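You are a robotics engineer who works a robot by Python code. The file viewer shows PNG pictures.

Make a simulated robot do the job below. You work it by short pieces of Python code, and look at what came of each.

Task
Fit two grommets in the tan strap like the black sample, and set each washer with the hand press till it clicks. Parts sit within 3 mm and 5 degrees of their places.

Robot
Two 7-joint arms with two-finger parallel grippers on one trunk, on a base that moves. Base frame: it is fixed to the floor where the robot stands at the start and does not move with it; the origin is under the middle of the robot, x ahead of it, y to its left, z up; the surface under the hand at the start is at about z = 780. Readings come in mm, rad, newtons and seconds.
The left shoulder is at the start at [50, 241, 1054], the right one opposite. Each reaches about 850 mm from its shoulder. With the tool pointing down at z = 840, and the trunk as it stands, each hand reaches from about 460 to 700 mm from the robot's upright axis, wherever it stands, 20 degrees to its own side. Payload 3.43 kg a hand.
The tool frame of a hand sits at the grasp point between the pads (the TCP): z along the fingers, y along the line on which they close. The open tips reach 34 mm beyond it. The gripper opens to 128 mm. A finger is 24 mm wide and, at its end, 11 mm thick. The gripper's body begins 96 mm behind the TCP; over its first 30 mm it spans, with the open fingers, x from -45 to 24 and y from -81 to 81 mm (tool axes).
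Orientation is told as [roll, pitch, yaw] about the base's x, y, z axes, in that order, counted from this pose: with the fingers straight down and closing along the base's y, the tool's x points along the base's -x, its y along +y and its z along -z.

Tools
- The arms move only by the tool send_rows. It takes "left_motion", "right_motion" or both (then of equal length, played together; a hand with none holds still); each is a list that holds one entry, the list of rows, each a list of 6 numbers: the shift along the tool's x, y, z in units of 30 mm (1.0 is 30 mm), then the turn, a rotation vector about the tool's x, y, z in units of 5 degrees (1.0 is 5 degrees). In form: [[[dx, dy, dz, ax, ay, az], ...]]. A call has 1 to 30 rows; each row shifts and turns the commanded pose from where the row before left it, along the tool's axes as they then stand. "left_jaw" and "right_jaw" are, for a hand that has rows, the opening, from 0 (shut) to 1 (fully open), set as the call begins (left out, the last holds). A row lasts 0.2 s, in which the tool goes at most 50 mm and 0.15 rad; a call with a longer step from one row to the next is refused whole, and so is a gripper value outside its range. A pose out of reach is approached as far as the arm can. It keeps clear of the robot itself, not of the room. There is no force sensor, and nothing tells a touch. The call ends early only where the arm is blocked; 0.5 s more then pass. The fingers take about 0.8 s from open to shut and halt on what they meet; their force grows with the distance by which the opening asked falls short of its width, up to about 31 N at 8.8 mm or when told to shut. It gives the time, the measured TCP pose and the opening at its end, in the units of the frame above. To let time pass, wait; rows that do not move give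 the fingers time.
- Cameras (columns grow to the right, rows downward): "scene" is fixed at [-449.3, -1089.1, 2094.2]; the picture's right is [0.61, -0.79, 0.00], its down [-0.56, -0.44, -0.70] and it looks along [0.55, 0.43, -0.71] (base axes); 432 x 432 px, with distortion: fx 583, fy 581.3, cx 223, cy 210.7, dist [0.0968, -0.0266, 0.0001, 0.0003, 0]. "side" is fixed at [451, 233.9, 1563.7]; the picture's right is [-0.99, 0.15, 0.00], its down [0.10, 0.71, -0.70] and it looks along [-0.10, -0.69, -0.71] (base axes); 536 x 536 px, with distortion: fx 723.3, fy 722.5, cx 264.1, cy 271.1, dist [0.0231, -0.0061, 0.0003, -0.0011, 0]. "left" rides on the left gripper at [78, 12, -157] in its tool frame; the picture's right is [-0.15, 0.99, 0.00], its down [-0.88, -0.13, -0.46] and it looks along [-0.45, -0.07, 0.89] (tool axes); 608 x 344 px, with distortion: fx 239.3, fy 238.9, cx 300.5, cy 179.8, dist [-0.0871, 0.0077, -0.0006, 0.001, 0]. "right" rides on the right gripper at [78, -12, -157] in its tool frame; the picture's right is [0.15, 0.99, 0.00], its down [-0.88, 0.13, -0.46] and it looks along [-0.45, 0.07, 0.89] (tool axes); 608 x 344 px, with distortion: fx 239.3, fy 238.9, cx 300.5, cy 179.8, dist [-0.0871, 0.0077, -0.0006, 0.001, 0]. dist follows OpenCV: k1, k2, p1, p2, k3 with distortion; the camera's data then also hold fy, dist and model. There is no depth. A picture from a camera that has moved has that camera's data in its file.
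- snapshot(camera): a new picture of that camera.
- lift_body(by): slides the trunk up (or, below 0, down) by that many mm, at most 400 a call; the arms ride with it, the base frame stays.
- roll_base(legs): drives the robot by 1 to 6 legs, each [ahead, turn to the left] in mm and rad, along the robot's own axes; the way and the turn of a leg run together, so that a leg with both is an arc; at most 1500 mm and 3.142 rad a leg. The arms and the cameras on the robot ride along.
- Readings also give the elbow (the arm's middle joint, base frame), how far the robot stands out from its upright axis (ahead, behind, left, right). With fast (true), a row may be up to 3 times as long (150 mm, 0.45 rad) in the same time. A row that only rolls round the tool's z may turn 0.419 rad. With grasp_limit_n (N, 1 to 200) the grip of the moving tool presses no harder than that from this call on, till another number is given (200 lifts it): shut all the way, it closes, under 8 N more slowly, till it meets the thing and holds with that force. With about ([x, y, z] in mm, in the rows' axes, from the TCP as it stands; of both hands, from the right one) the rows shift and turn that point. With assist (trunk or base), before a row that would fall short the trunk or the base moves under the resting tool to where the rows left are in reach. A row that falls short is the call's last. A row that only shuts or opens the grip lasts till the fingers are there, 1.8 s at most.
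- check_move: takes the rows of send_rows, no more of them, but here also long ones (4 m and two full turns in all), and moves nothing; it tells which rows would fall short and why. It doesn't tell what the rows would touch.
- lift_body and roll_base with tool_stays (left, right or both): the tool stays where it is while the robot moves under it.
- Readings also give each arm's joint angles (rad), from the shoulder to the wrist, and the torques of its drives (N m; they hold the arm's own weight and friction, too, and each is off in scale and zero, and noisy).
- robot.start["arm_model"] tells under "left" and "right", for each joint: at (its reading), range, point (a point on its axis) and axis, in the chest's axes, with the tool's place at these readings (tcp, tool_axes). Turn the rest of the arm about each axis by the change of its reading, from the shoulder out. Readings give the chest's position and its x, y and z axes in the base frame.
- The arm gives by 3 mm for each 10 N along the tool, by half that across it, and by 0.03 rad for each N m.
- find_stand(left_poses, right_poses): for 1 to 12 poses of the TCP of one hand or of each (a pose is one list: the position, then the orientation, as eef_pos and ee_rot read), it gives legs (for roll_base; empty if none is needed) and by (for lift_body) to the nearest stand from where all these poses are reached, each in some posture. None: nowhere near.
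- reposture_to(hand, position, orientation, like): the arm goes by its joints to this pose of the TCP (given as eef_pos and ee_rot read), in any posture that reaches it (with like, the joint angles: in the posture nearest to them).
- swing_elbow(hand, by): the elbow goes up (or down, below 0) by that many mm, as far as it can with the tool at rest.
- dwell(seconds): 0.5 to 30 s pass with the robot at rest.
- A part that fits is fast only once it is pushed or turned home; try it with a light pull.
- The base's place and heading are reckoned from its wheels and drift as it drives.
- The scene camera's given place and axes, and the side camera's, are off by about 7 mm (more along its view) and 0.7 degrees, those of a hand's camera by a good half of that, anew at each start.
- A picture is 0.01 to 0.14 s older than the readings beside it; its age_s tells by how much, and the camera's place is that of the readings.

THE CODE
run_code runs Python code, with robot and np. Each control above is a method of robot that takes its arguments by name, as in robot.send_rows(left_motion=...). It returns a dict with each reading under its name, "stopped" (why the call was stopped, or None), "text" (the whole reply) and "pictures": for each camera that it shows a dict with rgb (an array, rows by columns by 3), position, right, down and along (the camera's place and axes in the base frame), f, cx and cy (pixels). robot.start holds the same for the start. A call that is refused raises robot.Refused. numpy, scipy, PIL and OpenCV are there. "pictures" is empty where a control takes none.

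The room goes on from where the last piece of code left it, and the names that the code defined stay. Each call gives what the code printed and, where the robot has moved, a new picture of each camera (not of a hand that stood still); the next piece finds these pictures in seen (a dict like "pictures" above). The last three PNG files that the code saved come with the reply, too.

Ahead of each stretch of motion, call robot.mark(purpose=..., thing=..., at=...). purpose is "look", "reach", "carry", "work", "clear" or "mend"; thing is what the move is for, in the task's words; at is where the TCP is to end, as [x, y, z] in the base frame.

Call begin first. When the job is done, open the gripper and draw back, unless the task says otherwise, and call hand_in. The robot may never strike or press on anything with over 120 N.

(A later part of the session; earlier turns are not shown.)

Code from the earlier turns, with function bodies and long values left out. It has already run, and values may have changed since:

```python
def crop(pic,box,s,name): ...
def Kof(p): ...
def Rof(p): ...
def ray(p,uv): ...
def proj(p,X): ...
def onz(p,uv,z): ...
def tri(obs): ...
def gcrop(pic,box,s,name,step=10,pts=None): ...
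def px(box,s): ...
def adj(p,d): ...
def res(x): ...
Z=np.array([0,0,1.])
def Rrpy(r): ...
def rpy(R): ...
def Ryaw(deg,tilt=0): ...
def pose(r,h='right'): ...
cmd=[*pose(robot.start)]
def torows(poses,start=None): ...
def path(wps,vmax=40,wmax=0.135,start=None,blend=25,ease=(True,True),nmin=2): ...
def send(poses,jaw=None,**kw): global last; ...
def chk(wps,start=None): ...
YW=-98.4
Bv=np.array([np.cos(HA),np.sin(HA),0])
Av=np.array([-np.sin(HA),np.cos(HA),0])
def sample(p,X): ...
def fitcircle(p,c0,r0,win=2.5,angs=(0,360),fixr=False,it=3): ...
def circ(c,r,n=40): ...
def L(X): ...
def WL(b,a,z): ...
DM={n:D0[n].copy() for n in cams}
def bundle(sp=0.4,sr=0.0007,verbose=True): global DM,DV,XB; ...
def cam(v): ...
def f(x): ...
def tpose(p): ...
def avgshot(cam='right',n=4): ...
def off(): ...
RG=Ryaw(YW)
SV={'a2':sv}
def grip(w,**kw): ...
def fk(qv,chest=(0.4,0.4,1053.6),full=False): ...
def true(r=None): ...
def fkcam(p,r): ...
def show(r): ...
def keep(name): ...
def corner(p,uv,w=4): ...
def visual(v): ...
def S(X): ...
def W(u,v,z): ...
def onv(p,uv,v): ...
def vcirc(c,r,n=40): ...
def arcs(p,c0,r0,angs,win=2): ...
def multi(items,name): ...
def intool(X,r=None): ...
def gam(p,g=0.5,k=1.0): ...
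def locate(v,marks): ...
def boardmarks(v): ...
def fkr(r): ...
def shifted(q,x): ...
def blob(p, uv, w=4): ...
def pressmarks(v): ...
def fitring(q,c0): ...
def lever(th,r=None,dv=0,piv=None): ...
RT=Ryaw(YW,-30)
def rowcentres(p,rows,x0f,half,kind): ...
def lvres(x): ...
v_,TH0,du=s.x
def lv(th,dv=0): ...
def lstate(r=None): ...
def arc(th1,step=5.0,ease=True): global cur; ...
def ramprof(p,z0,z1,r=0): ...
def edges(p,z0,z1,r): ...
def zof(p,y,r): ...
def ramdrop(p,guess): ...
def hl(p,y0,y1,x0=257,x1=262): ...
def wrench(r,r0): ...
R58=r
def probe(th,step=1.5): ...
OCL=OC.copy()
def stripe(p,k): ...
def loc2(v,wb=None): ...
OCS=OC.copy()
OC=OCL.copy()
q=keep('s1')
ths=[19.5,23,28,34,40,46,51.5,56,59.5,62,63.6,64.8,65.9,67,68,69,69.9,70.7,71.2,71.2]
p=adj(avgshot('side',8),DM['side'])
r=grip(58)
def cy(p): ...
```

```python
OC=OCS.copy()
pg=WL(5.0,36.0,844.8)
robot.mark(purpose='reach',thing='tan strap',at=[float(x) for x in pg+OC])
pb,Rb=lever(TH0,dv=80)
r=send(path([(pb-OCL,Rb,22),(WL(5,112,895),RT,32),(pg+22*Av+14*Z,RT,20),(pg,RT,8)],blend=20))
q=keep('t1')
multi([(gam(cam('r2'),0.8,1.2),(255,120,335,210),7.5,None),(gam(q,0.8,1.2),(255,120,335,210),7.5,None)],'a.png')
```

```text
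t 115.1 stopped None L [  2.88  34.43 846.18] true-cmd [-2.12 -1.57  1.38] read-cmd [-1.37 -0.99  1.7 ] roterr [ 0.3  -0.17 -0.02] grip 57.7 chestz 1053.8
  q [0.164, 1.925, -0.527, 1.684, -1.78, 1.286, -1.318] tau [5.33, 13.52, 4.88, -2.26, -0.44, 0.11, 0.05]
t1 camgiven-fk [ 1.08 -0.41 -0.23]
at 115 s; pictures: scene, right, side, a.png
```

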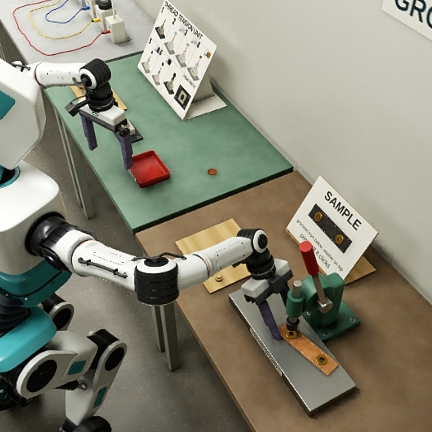

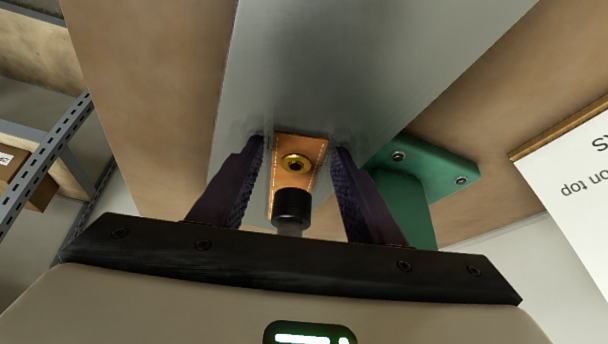

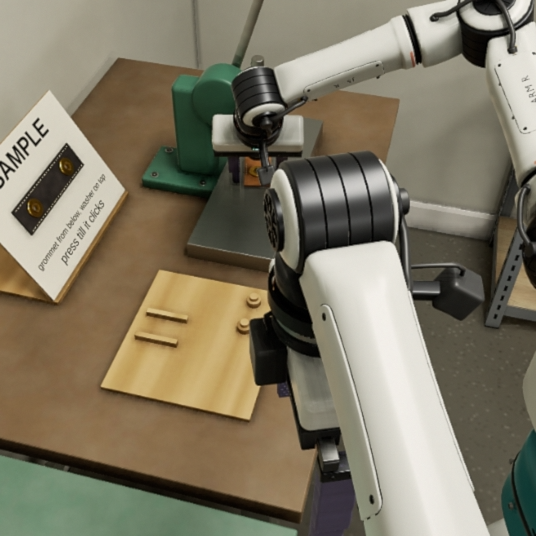

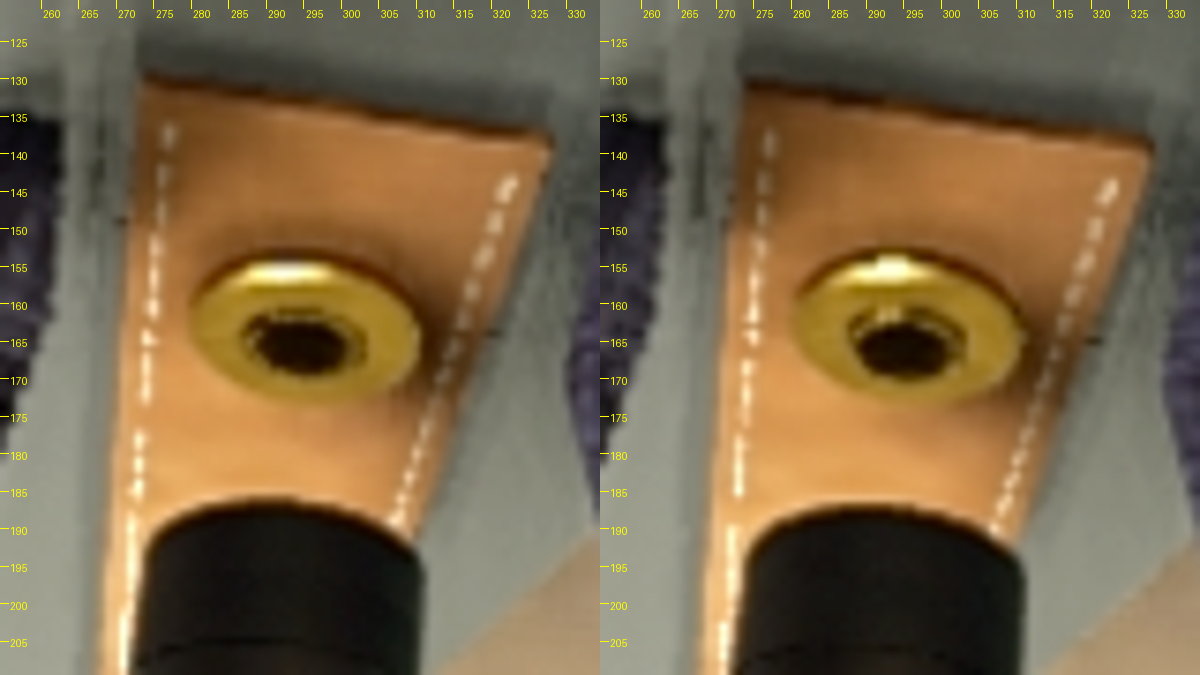

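```python
r=grip(41,grasp_limit_n=8)
assert r['right_grip_width']>42.3
tgt=cmd[0]+140*Av
robot.mark(purpose='carry',thing='tan strap',at=[float(x) for x in tgt+OC])
r=send(path([(tgt,RT,16)],blend=28))
q=keep('u1')
gcrop(gam(q,0.8,1.2),(245,110,355,240),8,'a.png')
c,rr,e=fitcircle(q,WL(3,142,816),13.7,win=3); c,rr,e=fitcircle(q,c,13.7,win=1.5); print('B',L(c),rr,e)
```

```text
t 116.6 stopped None L [  2.88  34.43 846.18] true-cmd [-2.12 -1.57  1.38] read-cmd [-1.36 -1.09  1.9 ] roterr [ 0.3  -0.17 -0.02] grip 43.1 chestz 1053.8
  q [0.164, 1.925, -0.527, 1.684, -1.78, 1.286, -1.318] tau [4.71, 12.91, 5.16, -2.28, -0.49, 0.16, 0.01]
t 119.1 stopped None L [  3.15 175.13 847.38] true-cmd [-1.85 -0.87  2.58] read-cmd [-0.88  0.09  1.7 ] roterr [-0.02 -0.29 -0.07] grip 43.7 chestz 1051.5
  q [-0.14, 1.847, -0.04, 2.021, -1.829, 1.593, -0.925] tau [6.44, 10.46, 5.13, -1.55, -0.43, 0.39, -0.06]
u1 camgiven-fk [-0.71 -0.26  1.76]
B [  2.87 139.9  816.  ] 13.59681424936635 0.09924544415421792
at 119 s; pictures: scene, right, side, a.png
```

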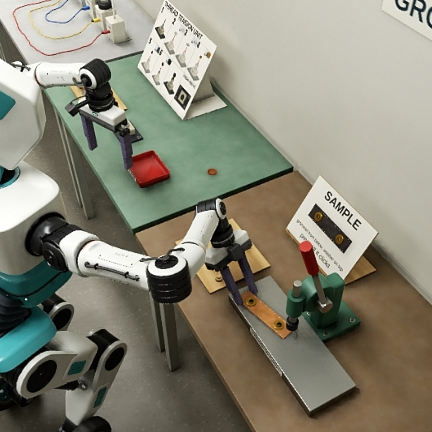

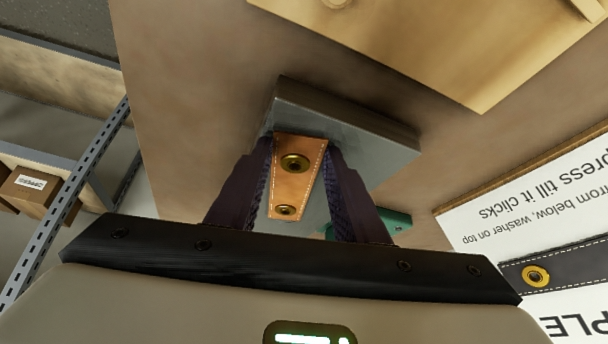

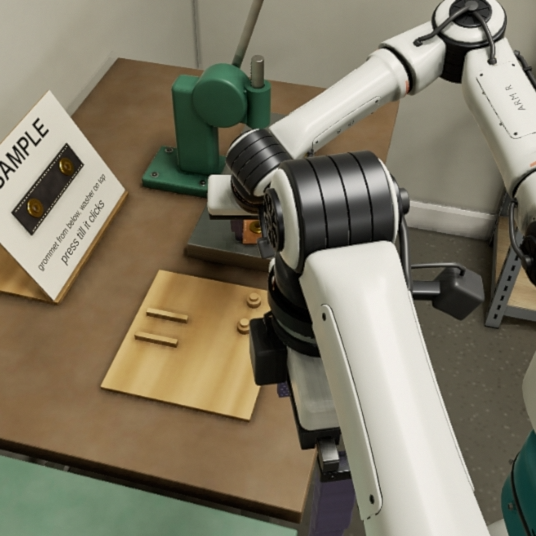

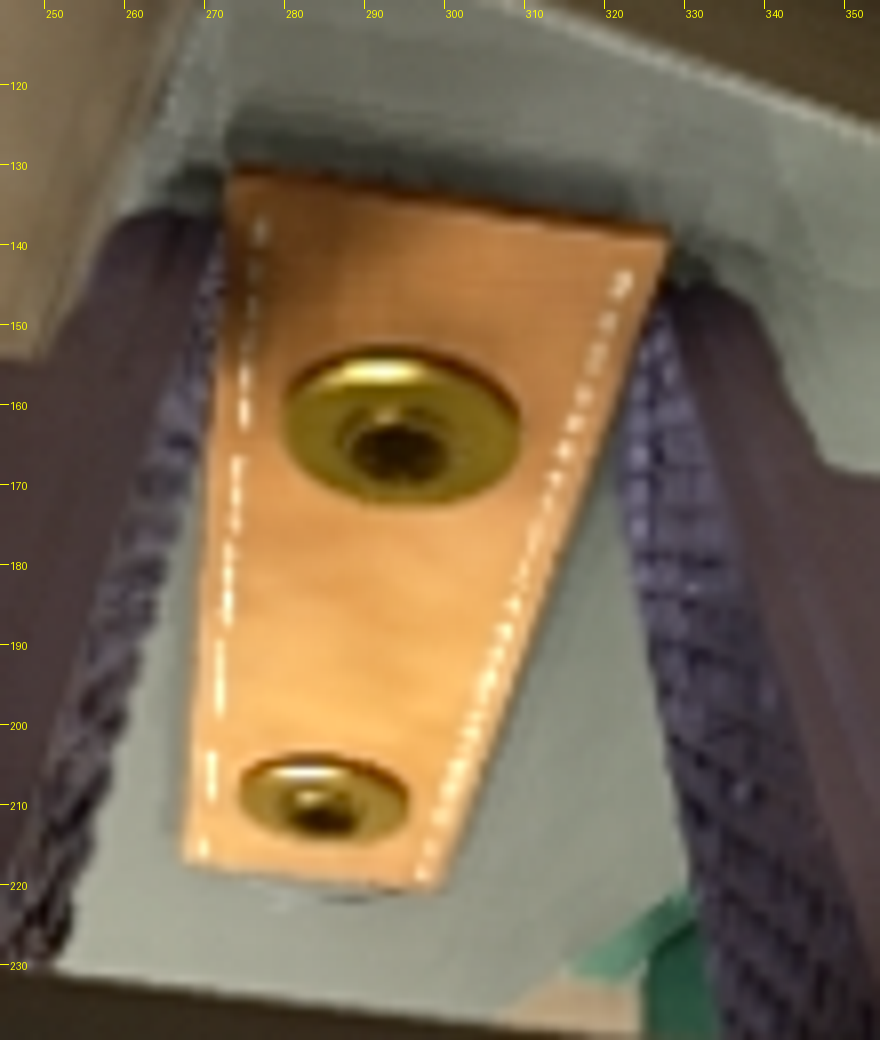

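```python
OC=-1.4*Bv-0.8*Av+2.1*Z
robot.mark(purpose='reach',thing='tan strap',at=[float(x) for x in WL(3.1,92,844.3)])
r=grip(56)
r=send(path([(WL(3.1,160,851)-OC,Ryaw(YW,-25),16),(WL(3.1,94,851)-OC,RG,20),(WL(3.1,92,844.2)-OC,RG,5)],blend=14))
q=keep('v0')
r=grip(40.5,grasp_limit_n=9)
q=keep('v1')
gcrop(gam(q,0.8,1.2),(250,30,360,245),5,'a.png')
```

```text
t 119.9 stopped None L [  2.75 175.26 847.24] true-cmd [-2.25 -0.74  2.44] read-cmd [-0.87 -0.01  1.8 ] roterr [ 0.08 -0.19 -0.03] grip 56.7 chestz 1051.5
  q [-0.138, 1.847, -0.042, 2.021, -1.827, 1.593, -0.927] tau [5.3, 10.93, 4.87, -1.3, -0.42, 0.41, -0.01]
t 121.6 stopped None L [  3.53  90.65 843.27] true-cmd [-0.97 -2.15  1.17] read-cmd [-1.55 -1.89  1.8 ] roterr [ 0.12 -0.28 -0.18] grip 56.7 chestz 1051.5
  q [0.393, 1.831, -0.595, 1.468, -1.306, 1.408, -1.67] tau [4.68, 12.99, 5.7, -1.44, -0.01, -0.05, 0.03]
v0 camgiven-fk [ 0.62 -0.26  1.07]
t 123.0 stopped None L [  3.53  90.65 843.27] true-cmd [-0.97 -2.15  1.17] read-cmd [-1.46 -1.78  1.7 ] roterr [ 0.12 -0.28 -0.18] grip 43.5 chestz 1051.5
  q [0.393, 1.831, -0.595, 1.468, -1.306, 1.408, -1.67] tau [4.64, 12.73, 5.53, -1.66, 0.1, 0.04, 0.01]
v1 camgiven-fk [ 0.69 -0.04  1.07]
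at 123 s; pictures: scene, right, side, a.png
```

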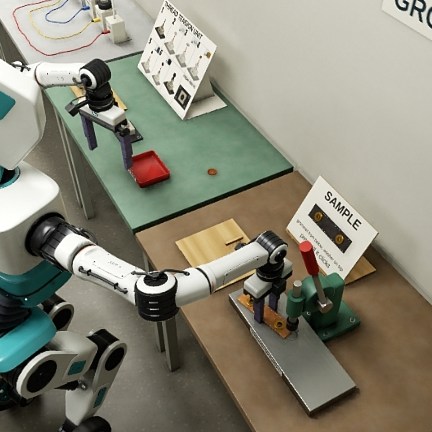

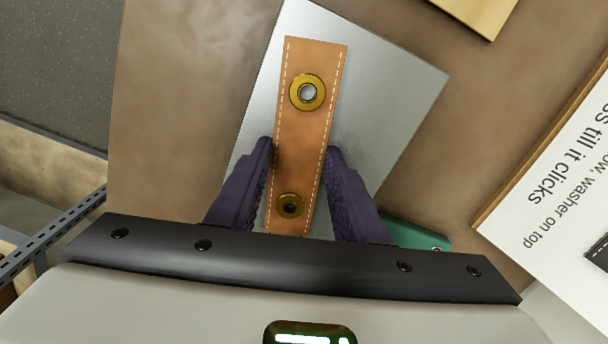

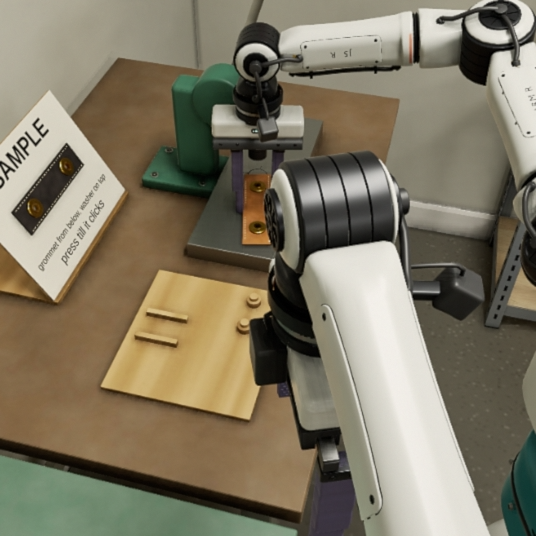

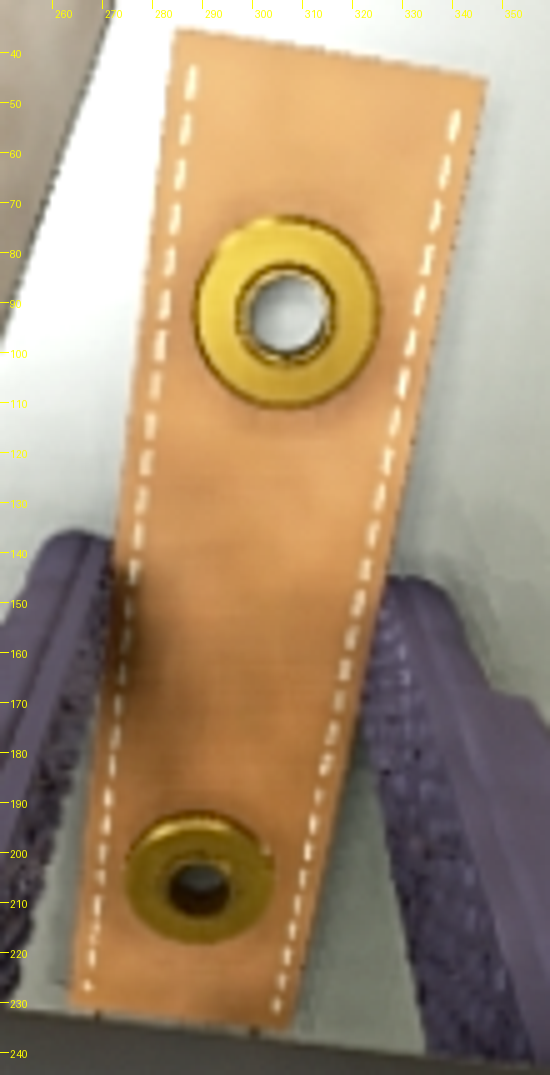

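```python
robot.mark(purpose='work',thing='tan strap with grommets',at=[float(x) for x in cmd[0]+OC+12*Z])
pdown=cmd[0].copy()
r=send(path([(cmd[0]+12*Z,RG,5)],blend=12))
q=keep('v2')
multi([(gam(cam('v1'),0.8,1.2),(283,68,331,116),12,None),(gam(q,0.8,1.2),(283,68,331,116),12,None)],'a.png')
multi([(gam(cam('v1'),0.7,1.5),(266,181,314,229),12,None),(gam(q,0.7,1.5),(266,181,314,229),12,None)],'b.png')
SV['v2']=adj(avgshot('side',12),DM['side']); multi([(gam(SV['v2'],0.8,1.3),(228,155,285,255),9,None),(gam(avgshot('scene',10),0.8,1.2),(230,280,310,350),9,None)],'c.png')
```

```text
t 124.2 stopped None L [  2.85  90.21 854.39] true-cmd [-1.65 -2.59  0.29] read-cmd [-1.23 -1.34  1.6 ] roterr [ 0.14 -0.25 -0.14] grip 43.3 chestz 1051.5
  q [0.396, 1.841, -0.574, 1.464, -1.3, 1.435, -1.674] tau [4.71, 13.48, 5.4, -1.65, 0.07, -0.02, 0.04]
v2 camgiven-fk [1.29 0.63 1.12]
at 124 s; pictures: scene, right, side, a.png, b.png, c.png
```

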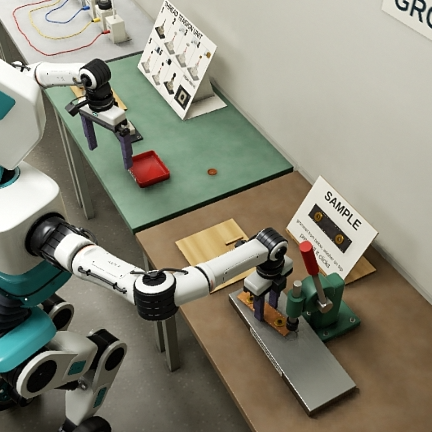

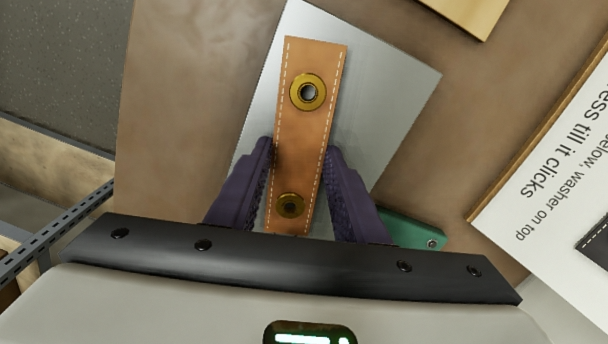

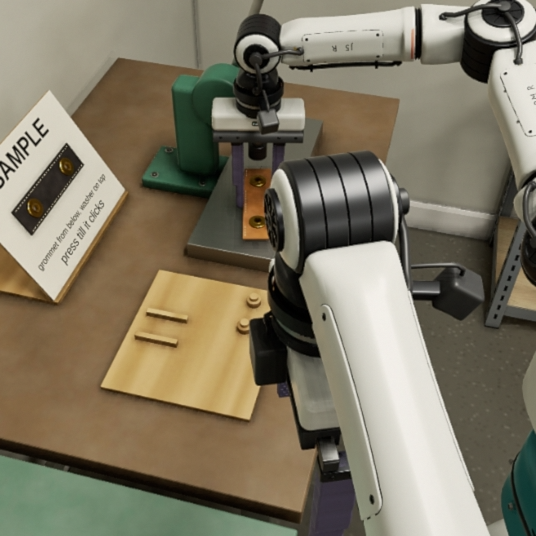

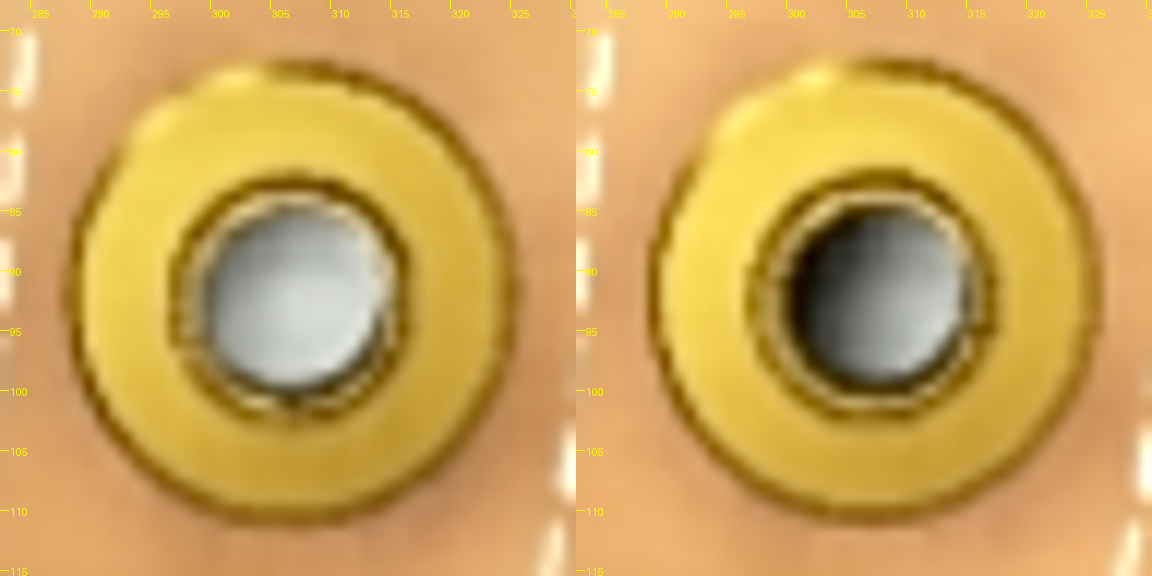

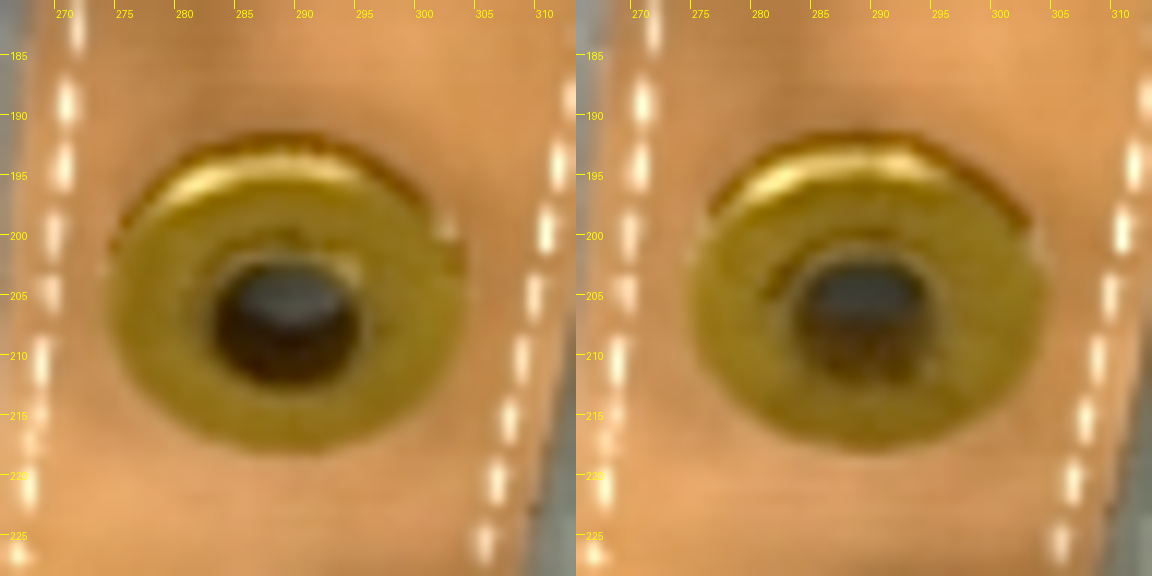

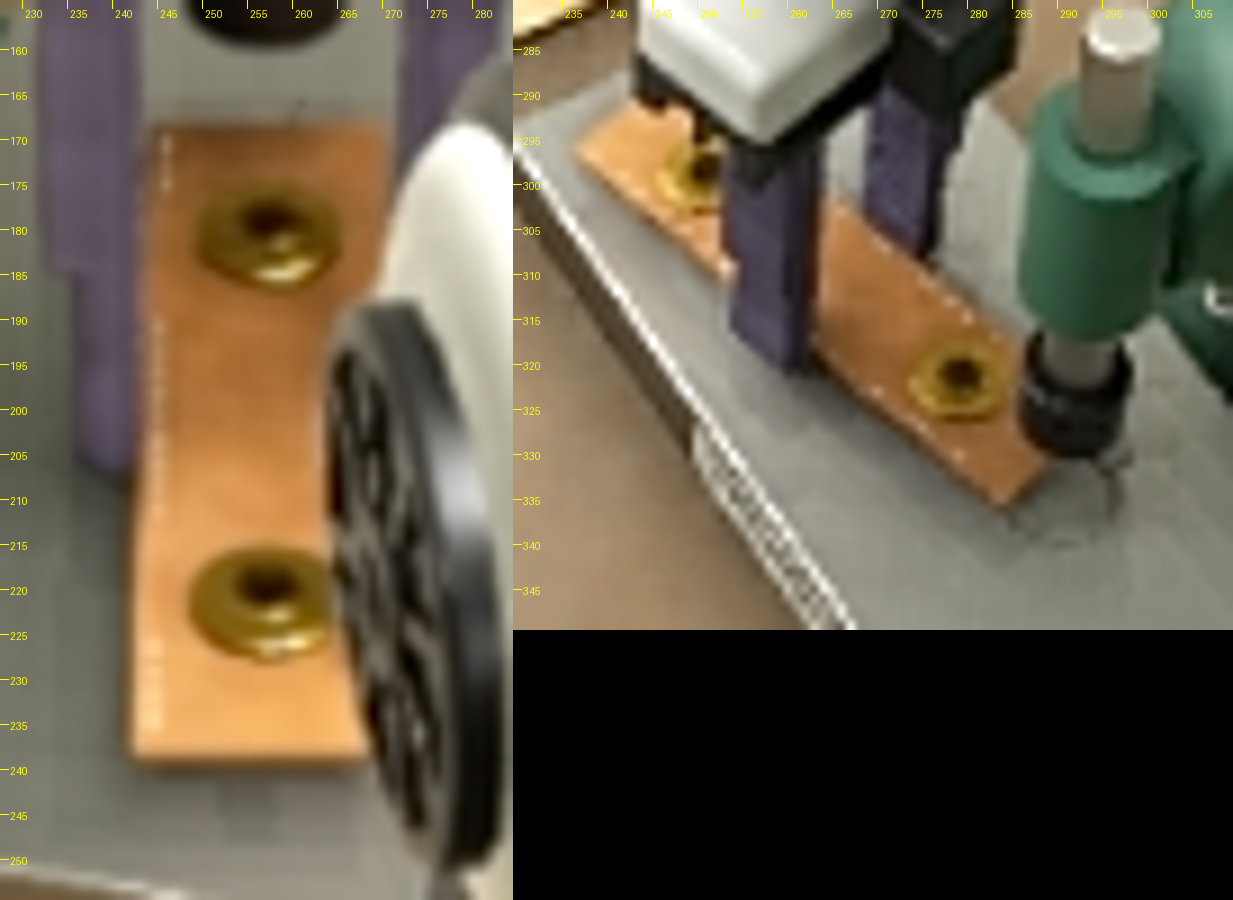

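```python
robot.mark(purpose='carry',thing='tan strap with grommets',at=[float(x) for x in pdown+OC])
r=send(path([(pdown,RG,4)],blend=12))
pe=WL(-20,210,985)
robot.mark(purpose='clear',thing='tan strap with grommets',at=[float(x) for x in pe])
r=grip(62)
r=send(path([(cmd[0]+22*Z+8*Av,RG,12),(pe-OC,RG,32)],blend=22),jaw=128)
q=keep('end')
fs=adj(avgshot('side',8),DM['side']); fc=avgshot('scene',8)
multi([(gam(fc,0.8,1.2),(165,170,385,425),4,None)],'a.png')
crop(q,(0,0,608,344),2,'b.png')
```

```text
t 125.3 stopped None L [  3.32  90.02 843.99] true-cmd [-1.18 -2.78  1.89] read-cmd [-1.42 -1.37  1.2 ] roterr [ 0.02 -0.28 -0.22] grip 43.3 chestz 1051.5
  q [0.393, 1.833, -0.595, 1.468, -1.306, 1.408, -1.67] tau [4.22, 12.61, 5.63, -1.79, 0.04, 0.01, 0.02]
t 126.1 stopped None L [  3.53  90.65 843.27] true-cmd [-0.97 -2.15  1.17] read-cmd [-1.42 -1.37  1.1 ] roterr [ 0.12 -0.28 -0.18] grip 61.4 chestz 1051.5
  q [0.393, 1.831, -0.595, 1.468, -1.306, 1.408, -1.67] tau [4.41, 12.77, 5.78, -1.75, 0.1, 0.01, 0.02]
t 128.3 stopped None L [-20.52 209.52 984.85] true-cmd [-1.92 -1.28  1.95] read-cmd [-1.33 -0.56  3.1 ] roterr [-0.13 -0.11 -0.25] grip 128.1 chestz 1051.5
  q [0.384, 2.028, -0.218, 1.773, -1.117, 1.669, -1.333] tau [3.85, 9.94, 5.0, -3.03, 0.12, 0.1, -0.04]
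end camgiven-fk [ 0.82 -1.12  0.02]
at 128 s; pictures: scene, right, side, a.png, b.png
```

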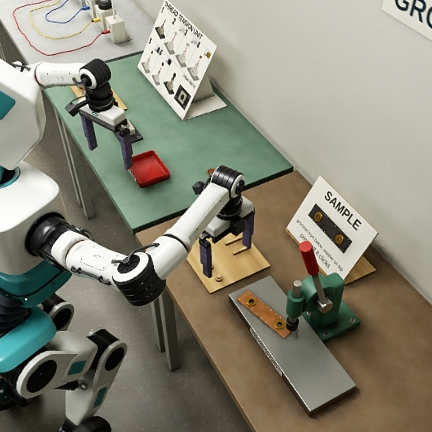

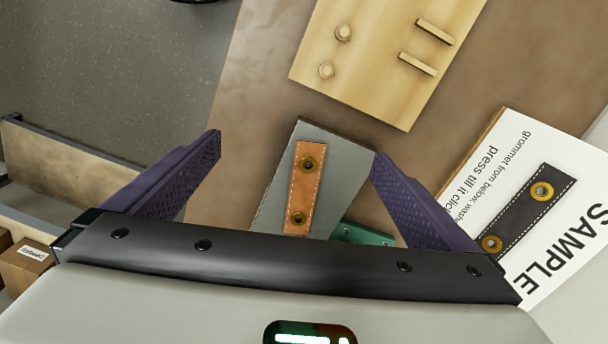

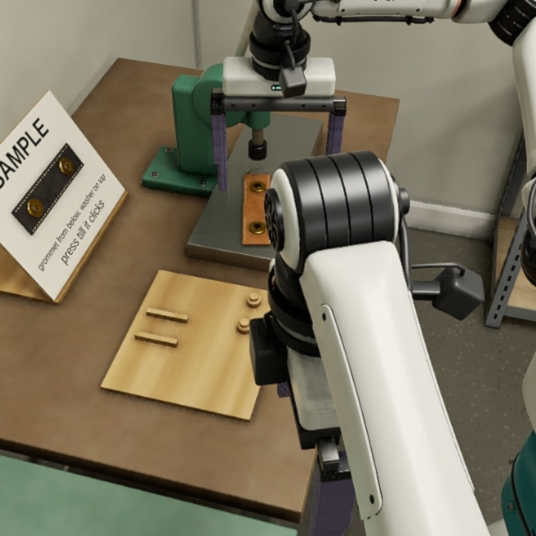

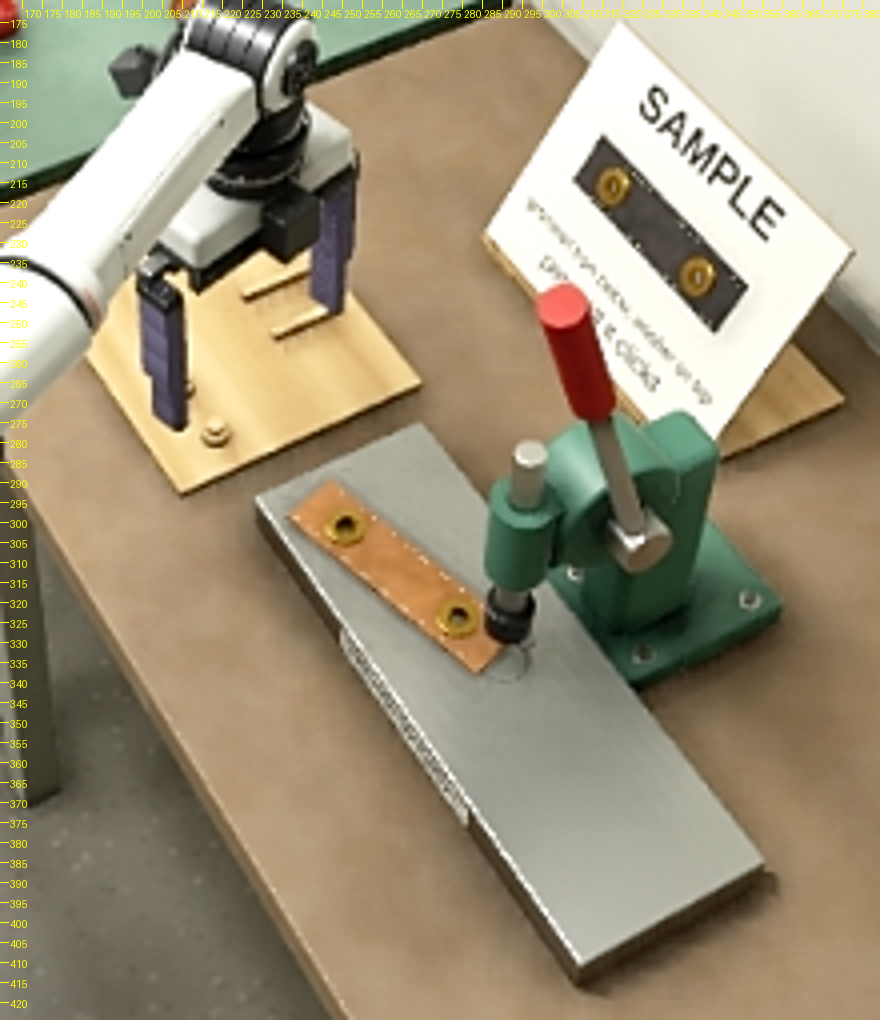

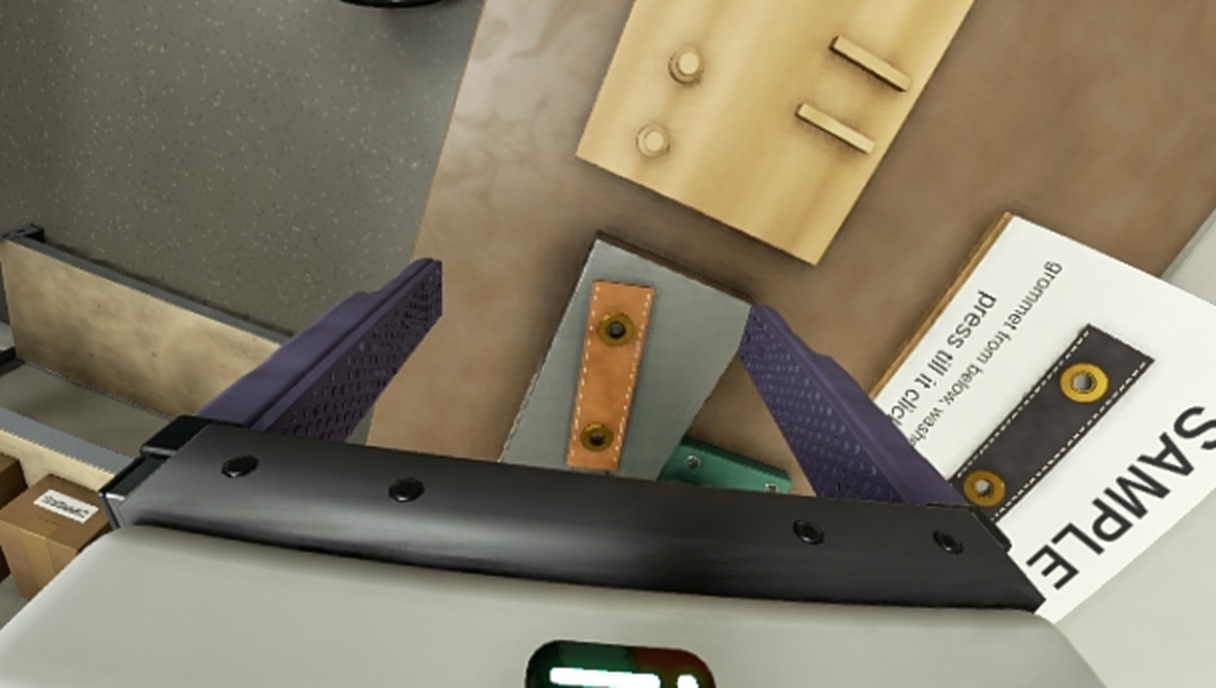

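Request:
hand_in()

```text
Handed in.
```

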